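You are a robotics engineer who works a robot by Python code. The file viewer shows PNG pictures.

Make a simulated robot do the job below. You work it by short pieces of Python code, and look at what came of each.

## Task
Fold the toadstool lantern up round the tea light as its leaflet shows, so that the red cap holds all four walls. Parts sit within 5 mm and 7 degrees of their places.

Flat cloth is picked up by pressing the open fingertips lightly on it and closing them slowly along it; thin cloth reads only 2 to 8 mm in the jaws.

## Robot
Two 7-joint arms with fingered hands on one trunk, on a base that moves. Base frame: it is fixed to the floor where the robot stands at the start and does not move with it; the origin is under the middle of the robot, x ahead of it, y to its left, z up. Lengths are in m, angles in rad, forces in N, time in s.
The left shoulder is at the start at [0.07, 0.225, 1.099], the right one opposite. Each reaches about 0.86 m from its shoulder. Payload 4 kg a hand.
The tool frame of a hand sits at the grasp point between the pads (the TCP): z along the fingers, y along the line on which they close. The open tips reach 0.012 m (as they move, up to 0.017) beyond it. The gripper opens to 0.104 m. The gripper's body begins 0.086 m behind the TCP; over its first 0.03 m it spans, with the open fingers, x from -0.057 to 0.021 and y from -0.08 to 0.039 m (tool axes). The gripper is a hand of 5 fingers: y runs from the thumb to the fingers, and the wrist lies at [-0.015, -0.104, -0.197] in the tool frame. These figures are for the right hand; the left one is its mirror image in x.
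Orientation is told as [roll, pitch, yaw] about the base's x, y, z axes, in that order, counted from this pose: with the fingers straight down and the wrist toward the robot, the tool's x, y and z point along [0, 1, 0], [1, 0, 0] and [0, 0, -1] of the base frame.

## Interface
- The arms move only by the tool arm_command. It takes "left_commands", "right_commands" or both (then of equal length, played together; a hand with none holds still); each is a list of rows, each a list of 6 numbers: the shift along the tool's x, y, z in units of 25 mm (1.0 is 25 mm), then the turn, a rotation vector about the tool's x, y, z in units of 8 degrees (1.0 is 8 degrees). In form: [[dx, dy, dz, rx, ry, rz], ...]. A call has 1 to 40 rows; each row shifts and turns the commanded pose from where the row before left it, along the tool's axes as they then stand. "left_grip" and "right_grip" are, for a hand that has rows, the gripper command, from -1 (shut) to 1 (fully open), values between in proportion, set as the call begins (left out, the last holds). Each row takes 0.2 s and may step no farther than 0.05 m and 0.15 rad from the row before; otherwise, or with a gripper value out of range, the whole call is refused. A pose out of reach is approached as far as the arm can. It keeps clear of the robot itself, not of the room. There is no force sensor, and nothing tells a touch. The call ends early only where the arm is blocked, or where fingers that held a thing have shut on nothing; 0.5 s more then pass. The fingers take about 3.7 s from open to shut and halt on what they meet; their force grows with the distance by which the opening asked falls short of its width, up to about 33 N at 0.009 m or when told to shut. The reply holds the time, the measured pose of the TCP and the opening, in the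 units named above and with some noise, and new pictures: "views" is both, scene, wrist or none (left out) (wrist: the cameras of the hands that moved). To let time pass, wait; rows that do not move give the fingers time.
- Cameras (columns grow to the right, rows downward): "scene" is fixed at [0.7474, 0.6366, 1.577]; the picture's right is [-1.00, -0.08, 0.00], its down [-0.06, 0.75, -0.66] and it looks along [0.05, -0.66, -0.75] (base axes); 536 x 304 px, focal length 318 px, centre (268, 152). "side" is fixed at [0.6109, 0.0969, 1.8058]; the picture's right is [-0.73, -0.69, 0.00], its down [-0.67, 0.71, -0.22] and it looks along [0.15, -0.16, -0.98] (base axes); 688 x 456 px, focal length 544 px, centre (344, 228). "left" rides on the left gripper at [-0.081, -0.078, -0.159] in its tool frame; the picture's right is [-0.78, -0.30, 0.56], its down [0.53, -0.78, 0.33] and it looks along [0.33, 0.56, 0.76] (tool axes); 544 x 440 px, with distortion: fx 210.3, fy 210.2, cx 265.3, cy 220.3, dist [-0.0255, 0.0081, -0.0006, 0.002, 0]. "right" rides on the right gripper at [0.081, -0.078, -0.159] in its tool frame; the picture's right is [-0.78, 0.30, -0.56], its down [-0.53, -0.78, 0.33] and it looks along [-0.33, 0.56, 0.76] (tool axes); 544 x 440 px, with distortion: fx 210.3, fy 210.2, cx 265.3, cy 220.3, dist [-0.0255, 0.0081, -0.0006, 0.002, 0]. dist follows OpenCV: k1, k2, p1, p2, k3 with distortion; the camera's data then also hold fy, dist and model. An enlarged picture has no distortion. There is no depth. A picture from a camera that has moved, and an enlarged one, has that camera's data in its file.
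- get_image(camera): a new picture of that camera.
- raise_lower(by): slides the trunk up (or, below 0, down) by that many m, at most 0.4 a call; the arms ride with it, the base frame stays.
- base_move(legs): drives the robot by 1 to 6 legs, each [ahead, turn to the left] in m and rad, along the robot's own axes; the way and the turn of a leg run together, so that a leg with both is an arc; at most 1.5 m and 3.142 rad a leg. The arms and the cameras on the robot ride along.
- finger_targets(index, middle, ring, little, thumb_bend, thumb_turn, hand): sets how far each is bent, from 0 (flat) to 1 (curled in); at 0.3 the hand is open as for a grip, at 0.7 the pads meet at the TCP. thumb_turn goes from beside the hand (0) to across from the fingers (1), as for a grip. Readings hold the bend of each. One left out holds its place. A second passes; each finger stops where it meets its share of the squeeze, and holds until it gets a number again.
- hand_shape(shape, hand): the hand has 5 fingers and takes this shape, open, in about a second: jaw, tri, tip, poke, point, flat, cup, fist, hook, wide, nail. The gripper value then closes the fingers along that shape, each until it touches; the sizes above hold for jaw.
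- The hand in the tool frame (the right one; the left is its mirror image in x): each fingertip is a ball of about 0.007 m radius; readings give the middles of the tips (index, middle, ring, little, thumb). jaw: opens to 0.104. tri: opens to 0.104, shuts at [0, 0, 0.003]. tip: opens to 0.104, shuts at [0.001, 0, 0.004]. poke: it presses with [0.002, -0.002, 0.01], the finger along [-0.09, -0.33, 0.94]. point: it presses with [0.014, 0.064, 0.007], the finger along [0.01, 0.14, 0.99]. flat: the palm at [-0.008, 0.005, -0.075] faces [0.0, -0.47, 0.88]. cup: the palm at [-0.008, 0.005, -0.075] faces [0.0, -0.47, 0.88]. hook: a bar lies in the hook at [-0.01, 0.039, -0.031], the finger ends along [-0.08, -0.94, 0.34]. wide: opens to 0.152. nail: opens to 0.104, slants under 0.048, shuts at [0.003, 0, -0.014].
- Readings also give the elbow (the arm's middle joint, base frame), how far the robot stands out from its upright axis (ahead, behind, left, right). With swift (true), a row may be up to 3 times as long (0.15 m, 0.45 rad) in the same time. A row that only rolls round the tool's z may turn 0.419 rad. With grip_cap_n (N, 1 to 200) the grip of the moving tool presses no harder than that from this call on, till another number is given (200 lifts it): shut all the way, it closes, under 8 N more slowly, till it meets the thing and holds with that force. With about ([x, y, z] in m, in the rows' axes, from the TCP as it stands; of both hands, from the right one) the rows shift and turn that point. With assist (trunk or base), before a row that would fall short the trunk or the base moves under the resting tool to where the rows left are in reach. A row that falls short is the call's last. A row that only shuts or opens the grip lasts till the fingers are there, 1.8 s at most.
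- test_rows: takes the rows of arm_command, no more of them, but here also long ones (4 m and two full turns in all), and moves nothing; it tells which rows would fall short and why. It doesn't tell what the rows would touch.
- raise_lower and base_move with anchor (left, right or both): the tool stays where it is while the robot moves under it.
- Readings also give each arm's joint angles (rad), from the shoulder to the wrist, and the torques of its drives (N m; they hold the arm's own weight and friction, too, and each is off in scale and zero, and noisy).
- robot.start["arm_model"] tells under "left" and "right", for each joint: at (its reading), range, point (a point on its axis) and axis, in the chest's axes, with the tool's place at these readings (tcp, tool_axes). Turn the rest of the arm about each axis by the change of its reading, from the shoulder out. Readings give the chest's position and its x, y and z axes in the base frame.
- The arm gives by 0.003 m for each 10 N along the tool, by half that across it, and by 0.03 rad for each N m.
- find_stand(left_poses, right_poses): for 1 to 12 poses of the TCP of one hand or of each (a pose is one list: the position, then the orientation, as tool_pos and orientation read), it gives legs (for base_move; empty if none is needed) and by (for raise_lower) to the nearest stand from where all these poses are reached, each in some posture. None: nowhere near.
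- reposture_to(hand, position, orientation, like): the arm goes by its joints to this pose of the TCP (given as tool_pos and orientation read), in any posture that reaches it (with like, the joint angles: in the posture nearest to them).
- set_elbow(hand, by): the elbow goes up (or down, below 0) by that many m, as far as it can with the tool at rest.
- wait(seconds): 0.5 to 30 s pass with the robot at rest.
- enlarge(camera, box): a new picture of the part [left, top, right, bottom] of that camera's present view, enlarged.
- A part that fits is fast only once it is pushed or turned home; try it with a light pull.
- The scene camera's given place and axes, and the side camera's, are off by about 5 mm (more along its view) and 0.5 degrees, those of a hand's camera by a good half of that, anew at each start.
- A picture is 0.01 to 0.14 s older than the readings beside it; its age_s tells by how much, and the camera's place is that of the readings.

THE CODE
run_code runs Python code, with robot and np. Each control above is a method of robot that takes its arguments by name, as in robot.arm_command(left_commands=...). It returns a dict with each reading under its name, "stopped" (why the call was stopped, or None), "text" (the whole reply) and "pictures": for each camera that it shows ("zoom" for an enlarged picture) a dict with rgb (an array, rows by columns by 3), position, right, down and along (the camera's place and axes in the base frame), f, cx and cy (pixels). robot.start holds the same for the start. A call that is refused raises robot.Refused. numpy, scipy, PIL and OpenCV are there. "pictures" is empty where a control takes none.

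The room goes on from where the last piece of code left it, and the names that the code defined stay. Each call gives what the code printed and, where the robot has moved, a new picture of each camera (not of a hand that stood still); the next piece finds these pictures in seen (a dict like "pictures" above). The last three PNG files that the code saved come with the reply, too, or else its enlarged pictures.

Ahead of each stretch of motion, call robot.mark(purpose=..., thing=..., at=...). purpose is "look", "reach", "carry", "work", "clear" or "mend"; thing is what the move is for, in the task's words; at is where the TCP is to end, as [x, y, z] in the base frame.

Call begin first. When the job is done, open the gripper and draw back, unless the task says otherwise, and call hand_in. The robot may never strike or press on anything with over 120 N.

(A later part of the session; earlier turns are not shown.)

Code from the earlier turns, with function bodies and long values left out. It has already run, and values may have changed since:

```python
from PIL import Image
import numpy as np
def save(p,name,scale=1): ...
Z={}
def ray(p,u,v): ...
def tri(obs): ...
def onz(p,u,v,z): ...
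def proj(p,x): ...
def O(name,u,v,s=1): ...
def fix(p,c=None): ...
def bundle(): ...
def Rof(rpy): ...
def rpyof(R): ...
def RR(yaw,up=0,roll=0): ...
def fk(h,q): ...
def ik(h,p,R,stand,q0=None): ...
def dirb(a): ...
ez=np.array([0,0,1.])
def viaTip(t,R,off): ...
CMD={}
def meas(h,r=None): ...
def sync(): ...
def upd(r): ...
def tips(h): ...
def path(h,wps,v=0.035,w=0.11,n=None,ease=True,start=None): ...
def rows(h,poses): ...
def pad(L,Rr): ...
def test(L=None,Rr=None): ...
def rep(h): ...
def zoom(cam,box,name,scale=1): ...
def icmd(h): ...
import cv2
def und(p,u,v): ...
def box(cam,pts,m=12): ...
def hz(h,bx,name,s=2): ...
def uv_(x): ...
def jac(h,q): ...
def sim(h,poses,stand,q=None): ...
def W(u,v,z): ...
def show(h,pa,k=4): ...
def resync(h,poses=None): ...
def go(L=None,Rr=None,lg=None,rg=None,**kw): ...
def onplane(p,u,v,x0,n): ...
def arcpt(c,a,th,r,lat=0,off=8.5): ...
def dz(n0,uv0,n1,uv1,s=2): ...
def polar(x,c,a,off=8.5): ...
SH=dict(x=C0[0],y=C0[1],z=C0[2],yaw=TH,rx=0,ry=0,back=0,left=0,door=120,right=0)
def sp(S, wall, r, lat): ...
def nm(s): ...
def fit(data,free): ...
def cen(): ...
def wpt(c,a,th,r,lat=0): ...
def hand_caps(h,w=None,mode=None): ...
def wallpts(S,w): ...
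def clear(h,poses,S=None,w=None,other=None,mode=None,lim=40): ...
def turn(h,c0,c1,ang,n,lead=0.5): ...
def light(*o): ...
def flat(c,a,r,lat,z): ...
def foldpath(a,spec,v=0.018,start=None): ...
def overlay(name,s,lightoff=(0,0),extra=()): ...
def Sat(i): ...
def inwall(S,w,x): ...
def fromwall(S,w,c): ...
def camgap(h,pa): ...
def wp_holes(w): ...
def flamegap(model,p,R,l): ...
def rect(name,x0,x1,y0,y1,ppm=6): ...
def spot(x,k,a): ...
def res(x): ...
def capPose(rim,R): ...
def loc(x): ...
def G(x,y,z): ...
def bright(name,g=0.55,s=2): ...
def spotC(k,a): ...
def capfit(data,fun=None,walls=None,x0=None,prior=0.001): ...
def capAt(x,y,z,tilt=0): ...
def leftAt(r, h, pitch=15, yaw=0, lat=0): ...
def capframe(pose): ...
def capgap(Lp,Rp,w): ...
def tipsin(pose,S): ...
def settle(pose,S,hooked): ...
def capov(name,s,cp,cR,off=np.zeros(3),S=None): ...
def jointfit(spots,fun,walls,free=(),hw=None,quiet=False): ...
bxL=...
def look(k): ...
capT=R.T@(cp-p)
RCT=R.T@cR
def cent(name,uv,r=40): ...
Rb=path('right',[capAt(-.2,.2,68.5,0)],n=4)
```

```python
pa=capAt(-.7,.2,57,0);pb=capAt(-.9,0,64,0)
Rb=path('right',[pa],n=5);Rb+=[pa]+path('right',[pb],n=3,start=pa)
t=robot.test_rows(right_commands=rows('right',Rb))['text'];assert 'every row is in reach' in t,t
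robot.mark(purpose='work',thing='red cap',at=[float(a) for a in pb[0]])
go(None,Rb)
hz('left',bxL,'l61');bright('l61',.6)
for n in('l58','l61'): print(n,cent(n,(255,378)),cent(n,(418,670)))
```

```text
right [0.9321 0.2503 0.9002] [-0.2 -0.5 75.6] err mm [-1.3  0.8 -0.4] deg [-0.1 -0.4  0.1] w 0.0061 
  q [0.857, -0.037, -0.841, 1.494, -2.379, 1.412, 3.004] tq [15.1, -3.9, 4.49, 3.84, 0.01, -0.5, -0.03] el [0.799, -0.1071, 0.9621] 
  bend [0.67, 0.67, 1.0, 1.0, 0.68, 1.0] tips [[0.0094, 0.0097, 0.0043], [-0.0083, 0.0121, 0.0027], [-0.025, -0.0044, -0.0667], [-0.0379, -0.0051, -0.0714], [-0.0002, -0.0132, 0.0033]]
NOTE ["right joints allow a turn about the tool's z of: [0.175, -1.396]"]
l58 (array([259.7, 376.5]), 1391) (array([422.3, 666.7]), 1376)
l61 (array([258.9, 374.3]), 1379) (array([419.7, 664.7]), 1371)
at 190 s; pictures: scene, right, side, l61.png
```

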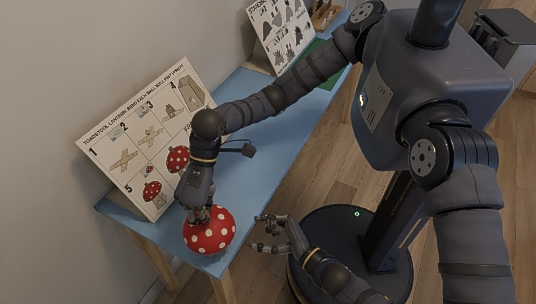

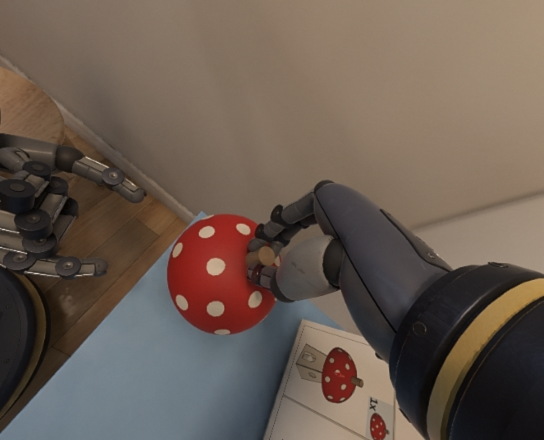

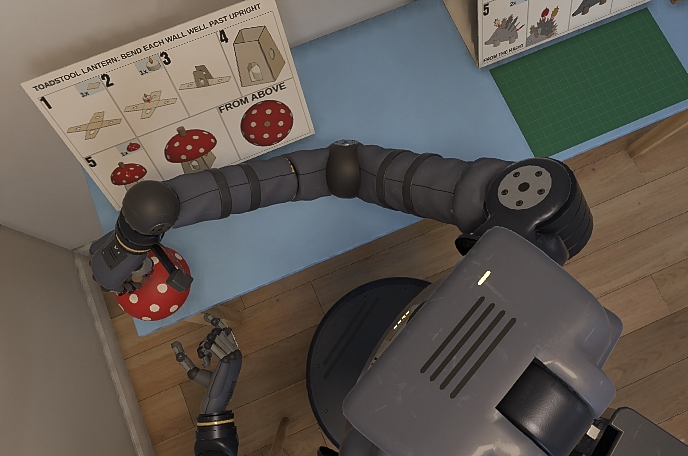

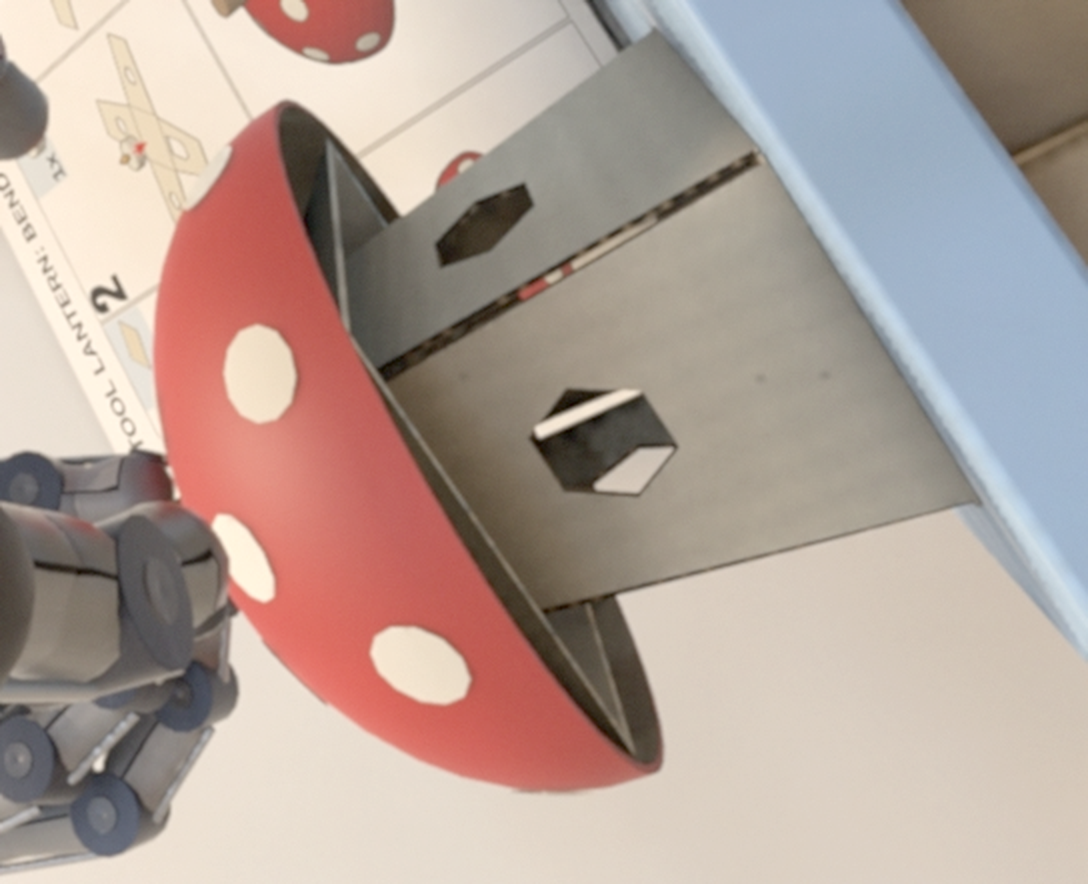

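```python
p,R=CMD['right'];pl,Rl=CMD['left']
pe=np.array([0.88,0.07,0.975])
Rb=[(p,R)]*3+path('right',[(p+ez*.045,R),(p+ez*.07+dirb(255)*.04,R),(pe,R)],n=12)
Lb=[(pl,Rl)]*3+path('left',[(pl+np.array([-.03,.05,.02]),Rl),(np.array([.78,.41,.915]),Rl)],n=12)
t=robot.test_rows(left_commands=rows('left',Lb),right_commands=rows('right',Rb))['text'];print(t.split('\n')[0]);assert 'every row is in reach' in t
show('left',Lb);camgap('left',Lb);clear('left',Lb,mode='tri',other=Rb,lim=100);clear('right',Rb,w=.06,lim=80)
print([loc(a[0]).round().tolist() for a in Rb])
```

```text
every row is in reach
   left [ 0.18  1.24 -1.2   2.12 -2.1  -0.54  1.25] [0.456 0.575 1.046]
   left [ 0.17  1.31 -1.22  2.14 -2.13 -0.59  1.29] [0.449 0.582 1.068]
   left [ 0.17  1.5  -1.24  2.14 -2.24 -0.73  1.49] [0.437 0.594 1.129]
   left [ 0.19  1.66 -1.22  2.09 -2.33 -0.86  1.71] [0.428 0.595 1.18 ]
   left [ 0.2   1.7  -1.21  2.06 -2.35 -0.91  1.78] [0.425 0.594 1.194]
camera to forearm axis [106, 106, 106, 106, 106, 106, 106, 106, 106, 106, 106, 106, 106, 106, 106]
left {'back': (82.1, 'indextip', 0), 'left': (81.2, 'indextip', 2), 'table': (79.0, 'indextip', 0), 'other': (111.5, 'middletip', 0)}
right {'back': (33.5, 'indextip', 2), 'left': (34.5, 'thumbtip', 2), 'door': (35.0, 'thumbtip', 2), 'right': (33.5, 'indextip', 2)}
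[[-2.0, 1.0, 139.0], [-2.0, 1.0, 139.0], [-2.0, 1.0, 139.0], [-2.0, 1.0, 153.0], [-2.0, 1.0, 170.0], [-2.0, 2.0, 186.0], [-11.0, 15.0, 201.0], [-25.0, 37.0, 209.0], [-38.0, 56.0, 210.0], [-50.0, 76.0, 211.0], [-63.0, 96.0, 212.0], [-75.0, 115.0, 213.0], [-85.0, 133.0, 213.0], [-95.0, 148.0, 213.0], [-101.0, 160.0, 213.0]]
at 190 s; pictures: scene, side
```

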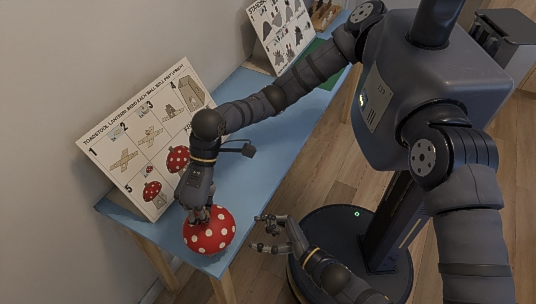

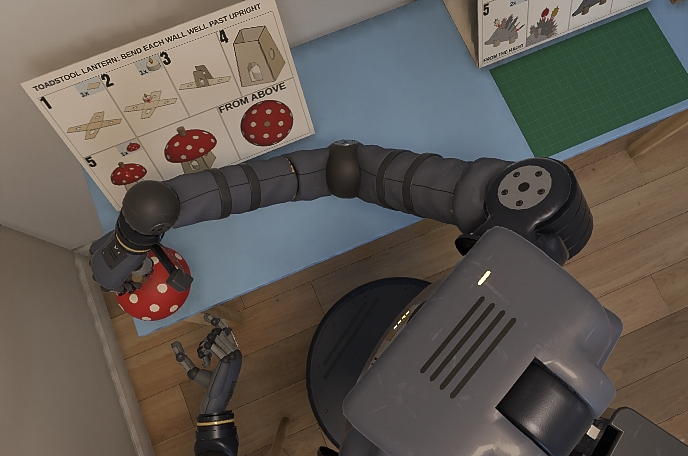

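```python
robot.mark(purpose='clear',thing='red cap',at=[float(a) for a in pe])
go(None,[CMD['right']],rg=.032)
hz('left',bxL,'l62');bright('l62',.6)
hz('right',[130,200,293,349],'r62')
for n in('l61','l62'): print(n,cent(n,(255,378)),cent(n,(418,670)))
```

```text
right [0.9313 0.2507 0.897 ] [-0.1 -0.3 75.6] err mm [-2.1  1.2 -3.6] deg [-0.2 -0.3  0.1] w 0.034 
  q [0.855, -0.037, -0.843, 1.492, -2.379, 1.41, 3.002] tq [15.84, -4.03, 4.94, 4.91, 0.04, -0.79, -0.04] el [0.799, -0.1071, 0.9621] 
  bend [0.58, 0.58, 0.97, 0.98, 0.57, 1.0] tips [[0.0084, 0.0234, 0.0044], [-0.0087, 0.0231, 0.0028], [-0.0251, -0.0062, -0.0579], [-0.0368, -0.0075, -0.0642], [-0.0001, -0.0246, 0.0024]]
NOTE ["right joints allow a turn about the tool's z of: [0.175, -1.396]"]
l61 (array([258.9, 374.3]), 1379) (array([419.7, 664.7]), 1371)
l62 (array([256.9, 374.1]), 1382) (array([417.7, 664.2]), 1381)
at 191 s; pictures: scene, right, side, l62.png, r62.png
```

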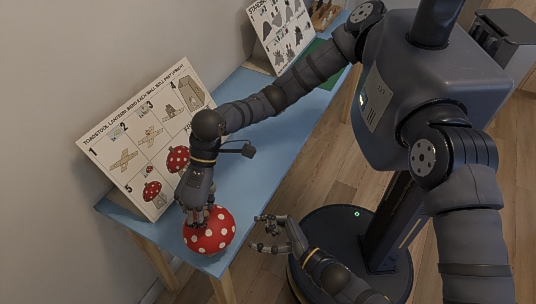

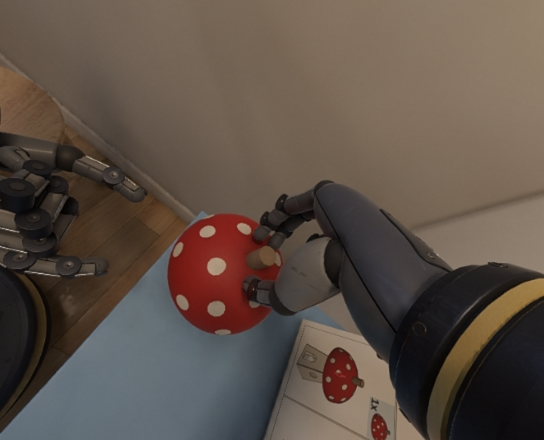

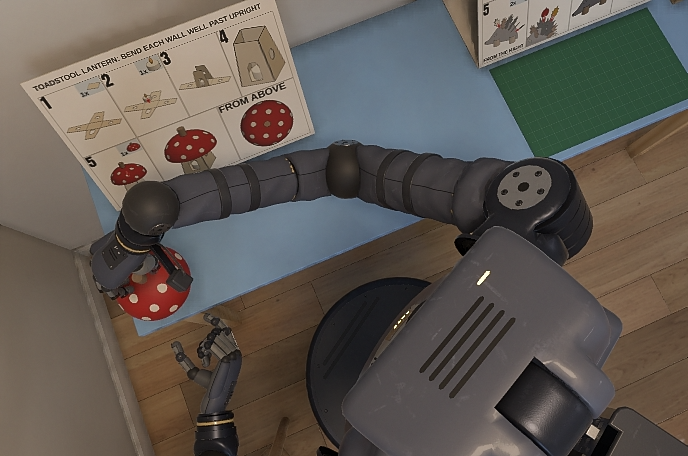

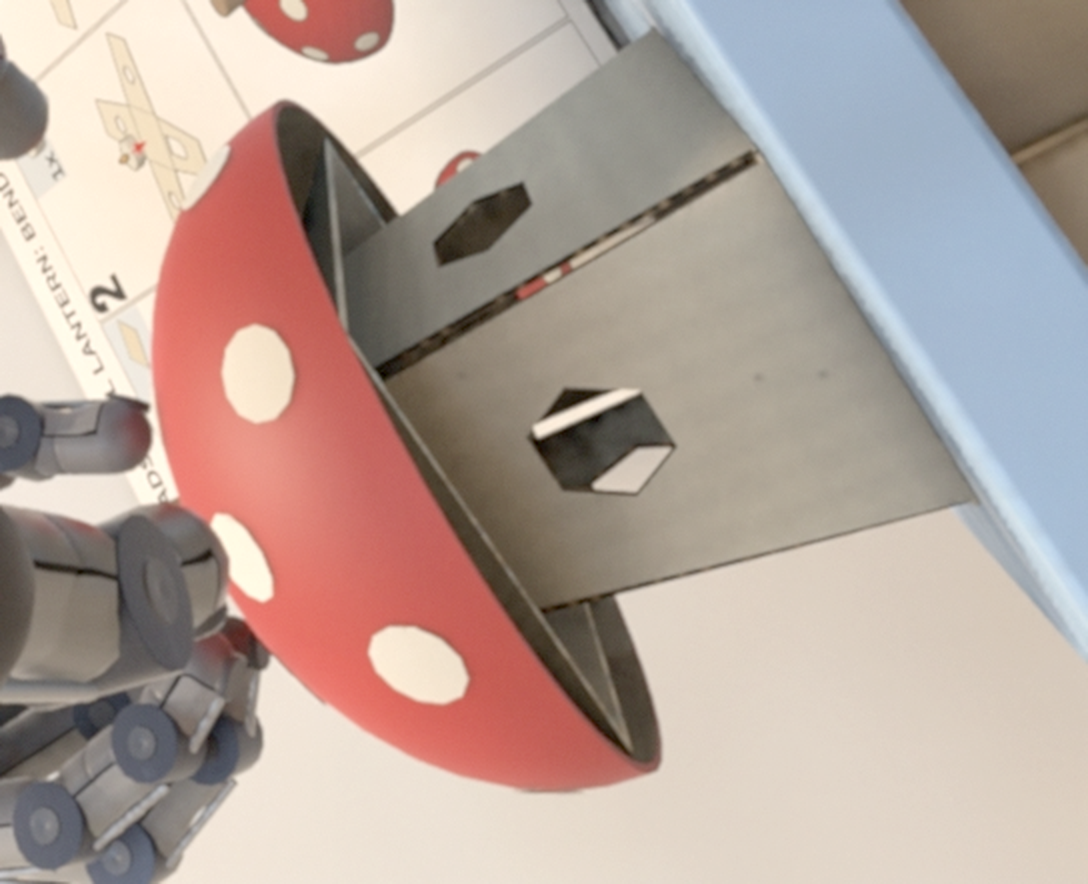

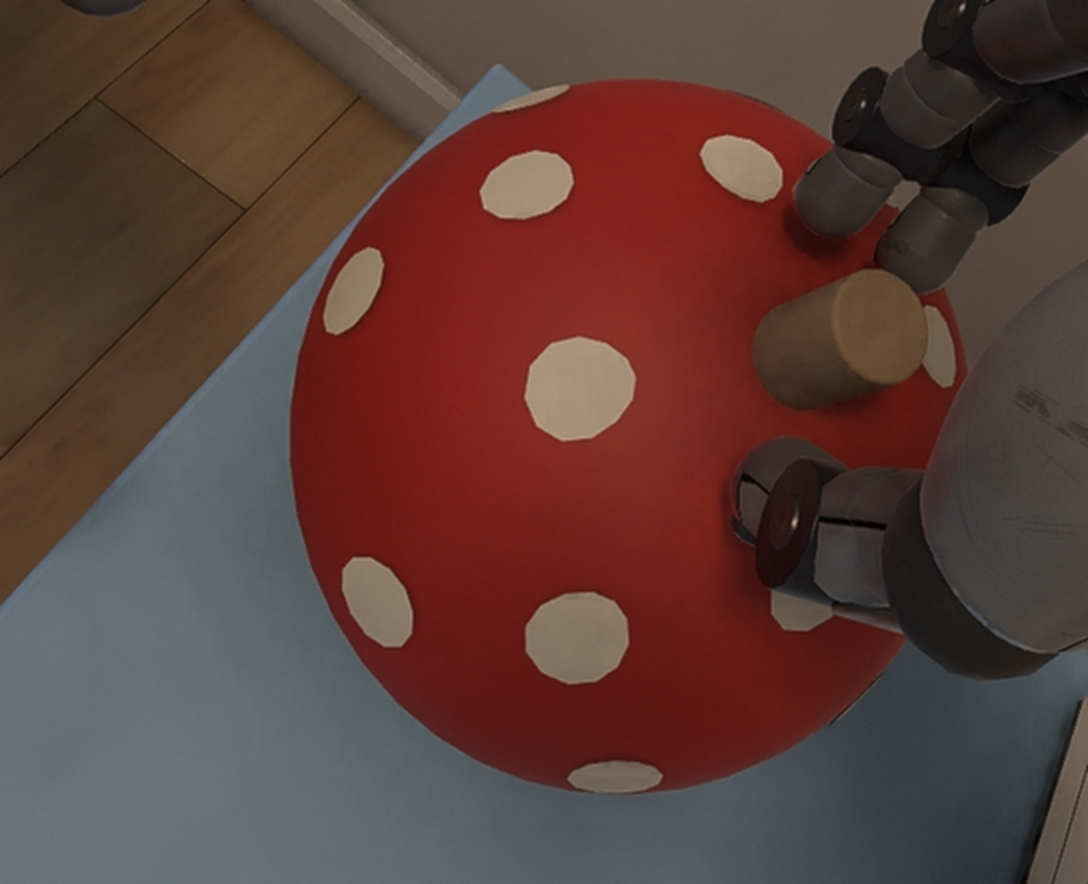

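```python
p,R=CMD['right'];pl,Rl=CMD['left']
Rb=path('right',[(p+ez*.045,R),(p+ez*.07+dirb(255)*.04,R),(pe,R)],n=12)
Lb=path('left',[(pl+np.array([-.03,.05,.02]),Rl),(np.array([.78,.41,.915]),Rl)],n=12)
t=robot.test_rows(left_commands=rows('left',Lb),right_commands=rows('right',Rb))['text'];assert 'every row is in reach' in t,t
go(Lb,Rb,lg=.104,rg=.104)
P=[G(0,0,0)+dirb(a)*.05 for a in range(0,360,45)]+[G(0,0,66)+dirb(a)*.068 for a in range(0,360,30)]+[G(0,0,146)]
hz('left',box('left',P,4),'l63');bright('l63',.6)
hz('right',box('right',P,4),'r63');bright('r63',.7)
zoom('scene',[165,175,255,275],'c63',2)
```

```text
left [0.7781 0.4106 0.9171] [ 87.    0.  -93.7] err mm [-1.9  0.6  2.1] deg [0.  0.  0.1] w 0.0974 
  q [0.175, 1.712, -1.196, 2.066, -2.342, -0.916, 1.766] tq [3.41, 8.01, 4.81, 2.19, -0.01, -1.18, -0.05] el [0.4297, 0.5938, 1.1969] 
  bend [0.3, 0.93, 0.95, 0.96, 0.35, 0.97] tips [[-0.0001, 0.0594, 0.0022], [0.0084, -0.0041, -0.0478], [0.025, -0.0077, -0.0551], [0.0363, -0.0092, -0.0622], [0.0002, -0.0588, 0.0018]]
right [0.8774 0.0714 0.9723] [-0.2 -0.5 75.6] err mm [-2.6  1.4 -2.7] deg [-0.1 -0.4  0.1] w 0.1028 
  q [0.663, 0.209, -0.459, 2.121, -2.215, 1.869, 3.016] tq [13.28, -0.96, 3.71, 2.66, 0.09, -0.7, -0.05] el [0.7721, -0.2033, 0.9243] 
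  bend [0.32, 0.3, 0.95, 0.96, 0.3, 0.97] tips [[0.0094, 0.0549, 0.0041], [-0.0086, 0.0589, 0.0047], [-0.0249, -0.0066, -0.0551], [-0.036, -0.0079, -0.0616], [-0.0002, -0.0596, 0.0015]]
NOTE ["left joints allow a turn about the tool's z of: [0.873, -2.269]", "right joints allow a turn about the tool's z of: [0.175, -6.283]"]
at 196 s; pictures: scene, right, left, side, l63.png, r63.png, c63.png
```

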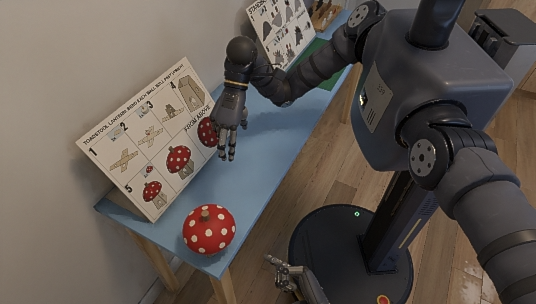

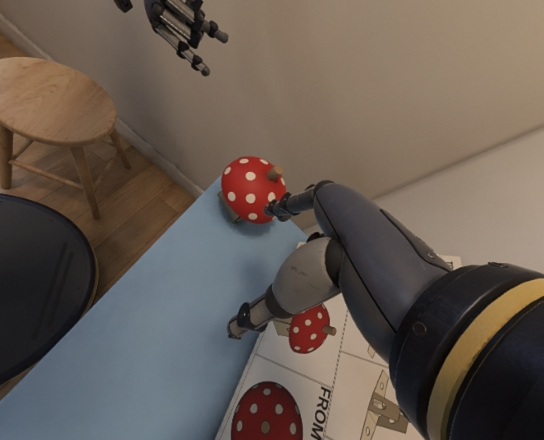

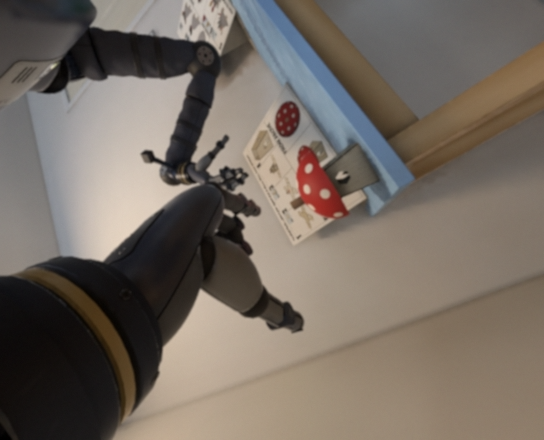

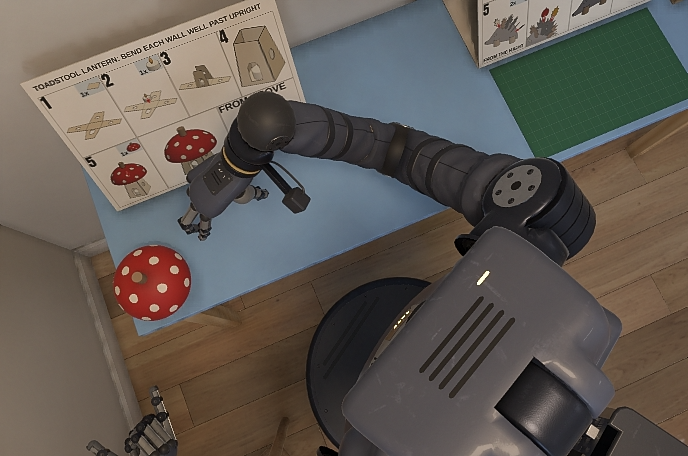

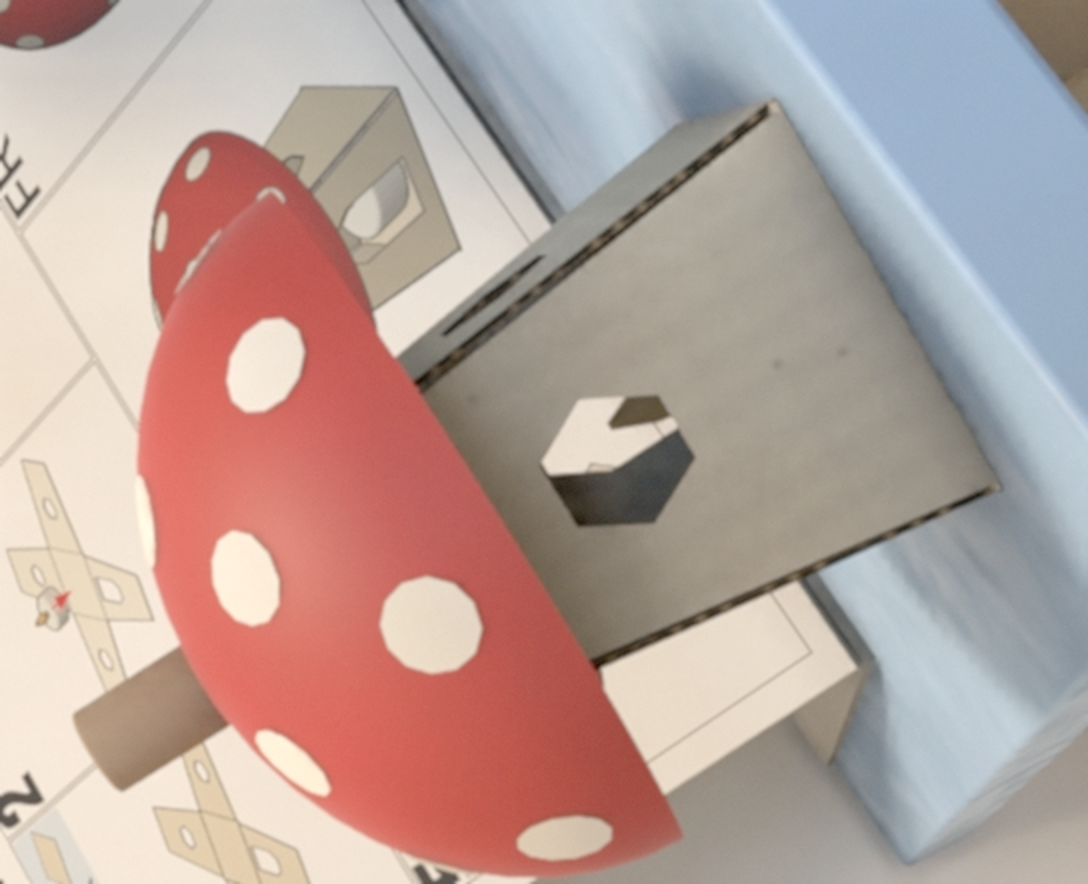

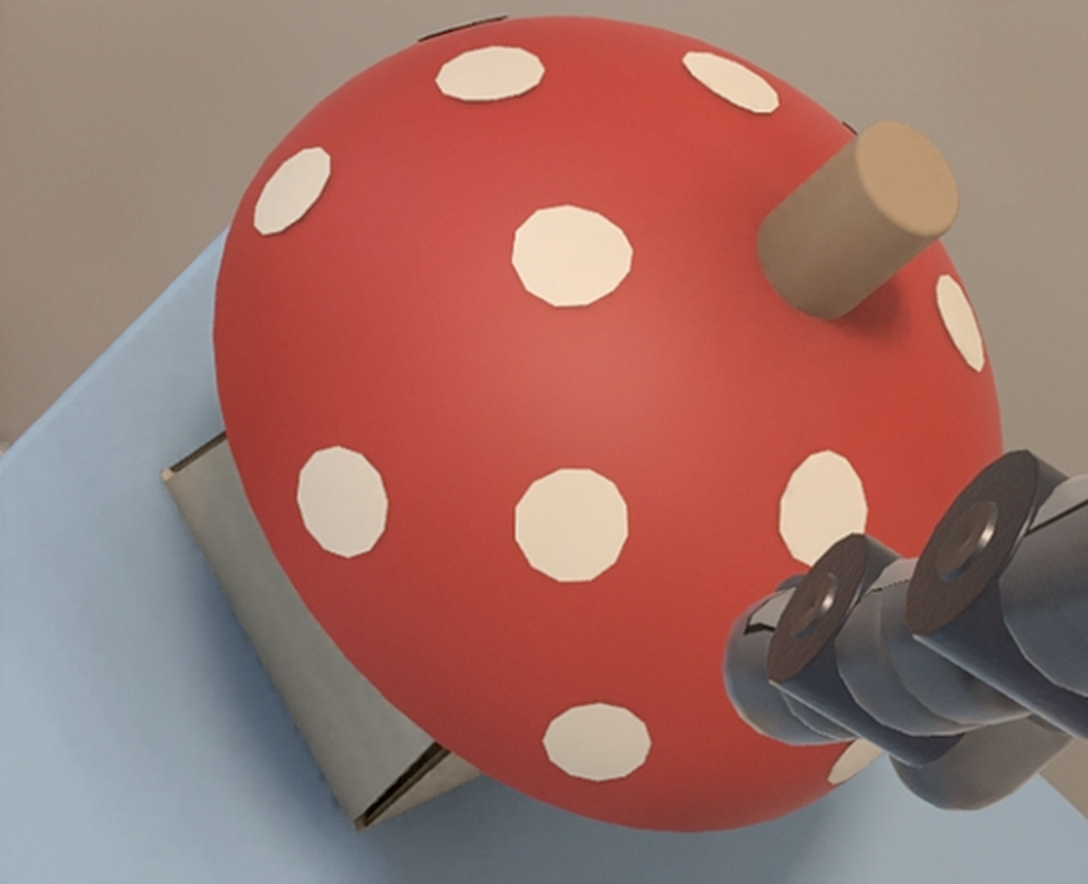

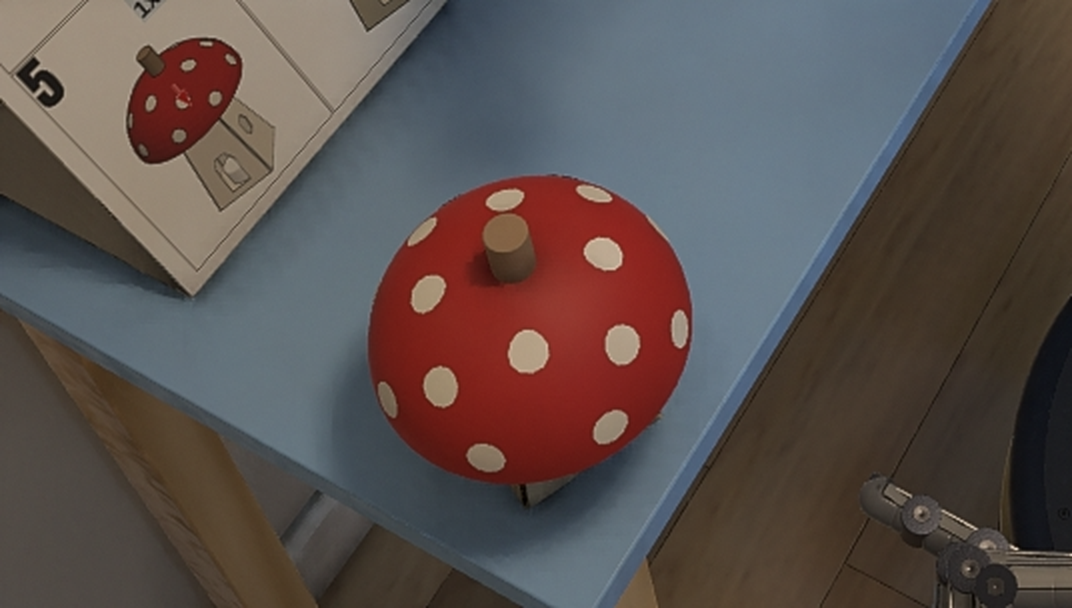

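```python
SP={'l63':[(2,-22.5,265,365),(2,-67.5,431,624),(2,-112.5,565,837),(1,-45,245,578),(0,-90,292,763)],
'c63':[(0,0,603,253),(0,-90,528,351),(0,-180,428,293),(0,90,505,199),(1,-45,622,344),(1,-135,440,386),(1,45,594,193),(2,-22.5,680,329),(2,-67.5,610,427),(2,-112.5,485,457),(2,-157.5,388,399)],
'r63':[(0,0,572,256),(0,-90,730,82),(1,-45,490,73),(1,45,571,524),(2,-22.5,292,191),(2,22.5,342,501),(2,67.5,597,741)]}
keep=(capT.copy(),RCT.copy());p,R=CMD['right'];capT=R.T@(G(0,0,66.5)-p)
cp,cR=jointfit(SP,{}, {'l63':{'leftB+':(683,121),'leftB-':(773,103),'backB-':(996,487)},'c63':{'backB-':(528,505)},'r63':{'leftB-':(165,475),'leftB+':(361,827)}},free=['x','y','yaw'])
q=fix(Z['l63'])
off=np.mean([np.array(uv)-proj(q,sp(SH,*nm(k)))*2 for k,uv in {'leftB-':(773,103),'backB-':(996,487)}.items()]+[np.array([431,624])-proj(q,cp+cR@spotC(2,-67.5))*2],0)
e=proj(q,G(0,0,39.7))*2+off;sc=np.linalg.norm(proj(q,G(0,10,39.7))-proj(q,G(0,0,39.7)))*2/10
print('flame tip expected',e.round(),'seen (610,426) -> mm',round(np.linalg.norm(e-[610,426])/sc,1))
for a in(94,96.5,99): print(a,(proj(q,sp(dict(SH,door=a),'door',50,0))*2+off).round())
SH.update(back=96.5,left=96.5,right=96.5,door=96.5);capov('l63',2,cp,cR);capov('r63',2,cp,cR)
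a=np.asarray(robot.start['pictures']['scene']['rgb']);b=np.asarray(robot.get_image(camera='scene')['pictures']['scene']['rgb'])
Image.fromarray(np.vstack([a,b]).astype(np.uint8)).resize((1072,1216),Image.LANCZOS).save('cmp.png')
```

```text
rim [-1.  -0.4 67. ] cmd [-0.8 -0.  66.5] rot [ 0.  0. -0.] funnel [43.7 -0.   0.2] offs ['left', 'right', 'scene'] [-1.7 -0.9 -2.7  1.4 -0.   1.2  0.   0.1 -0.1] rms 0.31
centre [-38.1  24.9   0. ] {'yaw': 131.9, 'rx': 0, 'ry': 0, 'back': 96, 'left': 96, 'door': 96, 'right': 96}
flame tip expected [610. 426.] seen (610,426) -> mm 0.0
94 [531. 442.]
96.5 [534. 443.]
99 [537. 443.]
at 198 s; pictures: l63_o.png, r63_o.png, cmp.png
```

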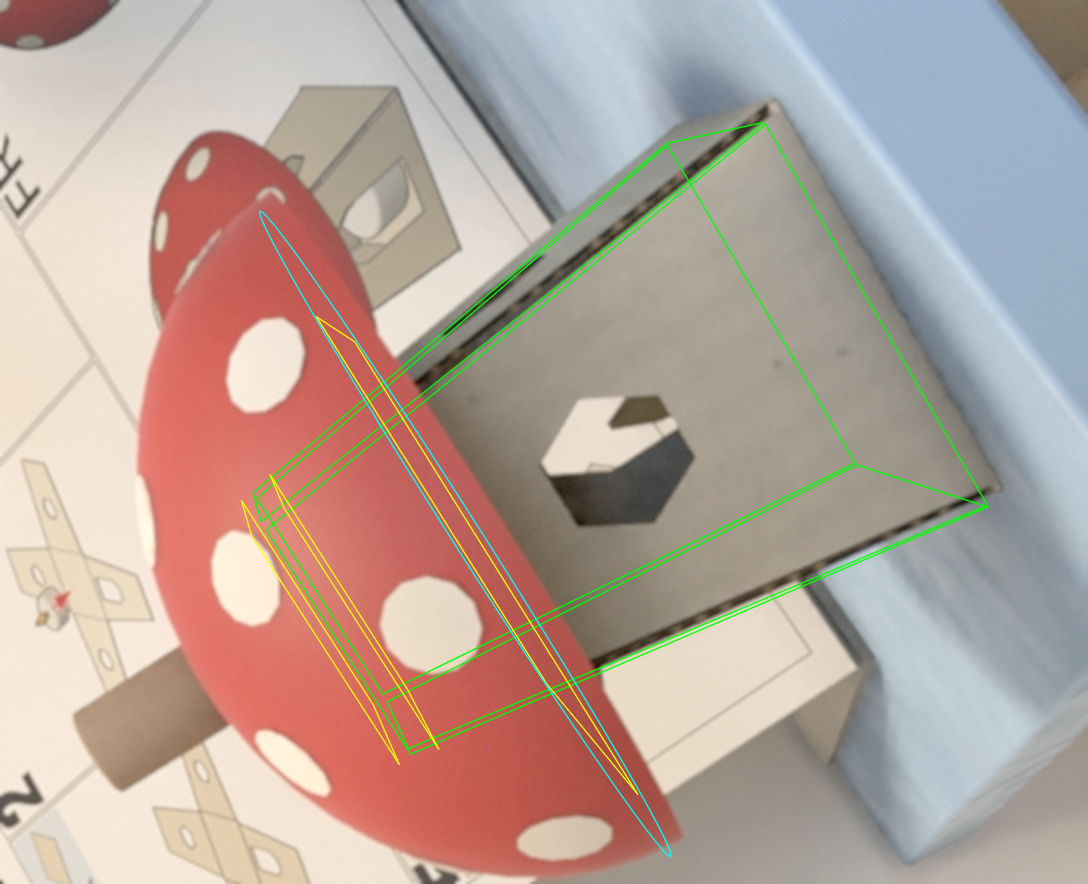

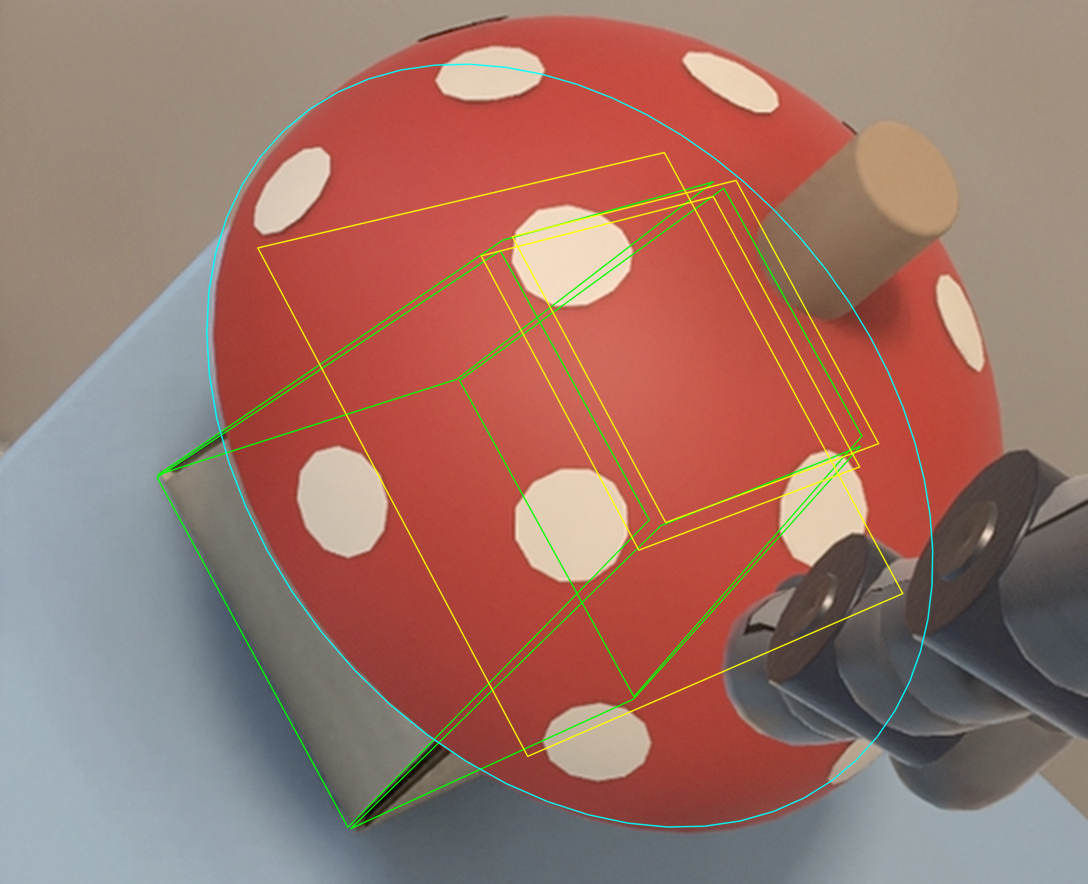

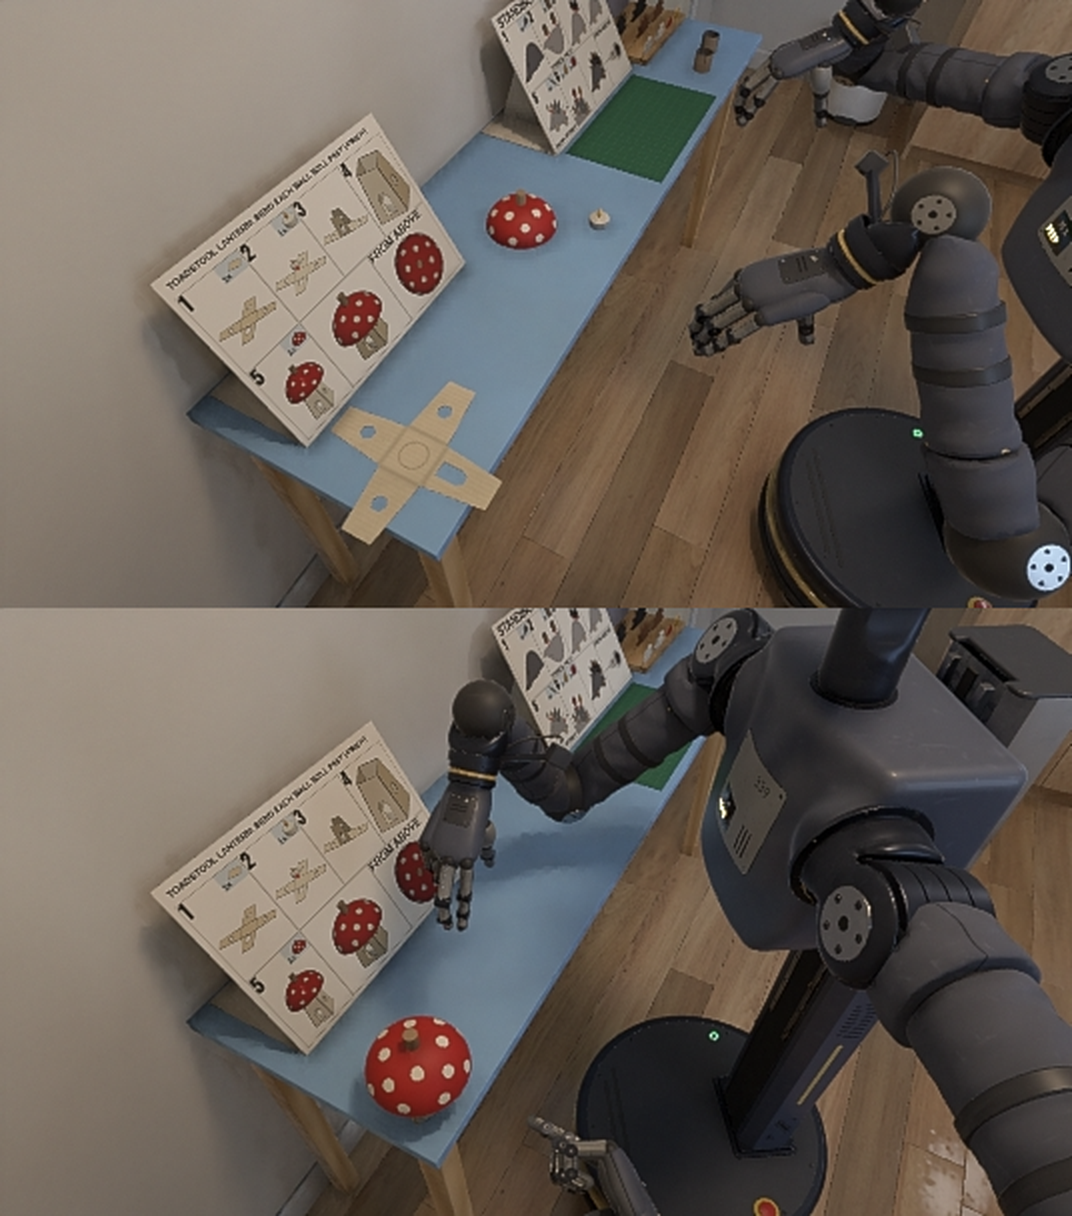

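Request:
hand_in()

```text
Handed in.
```

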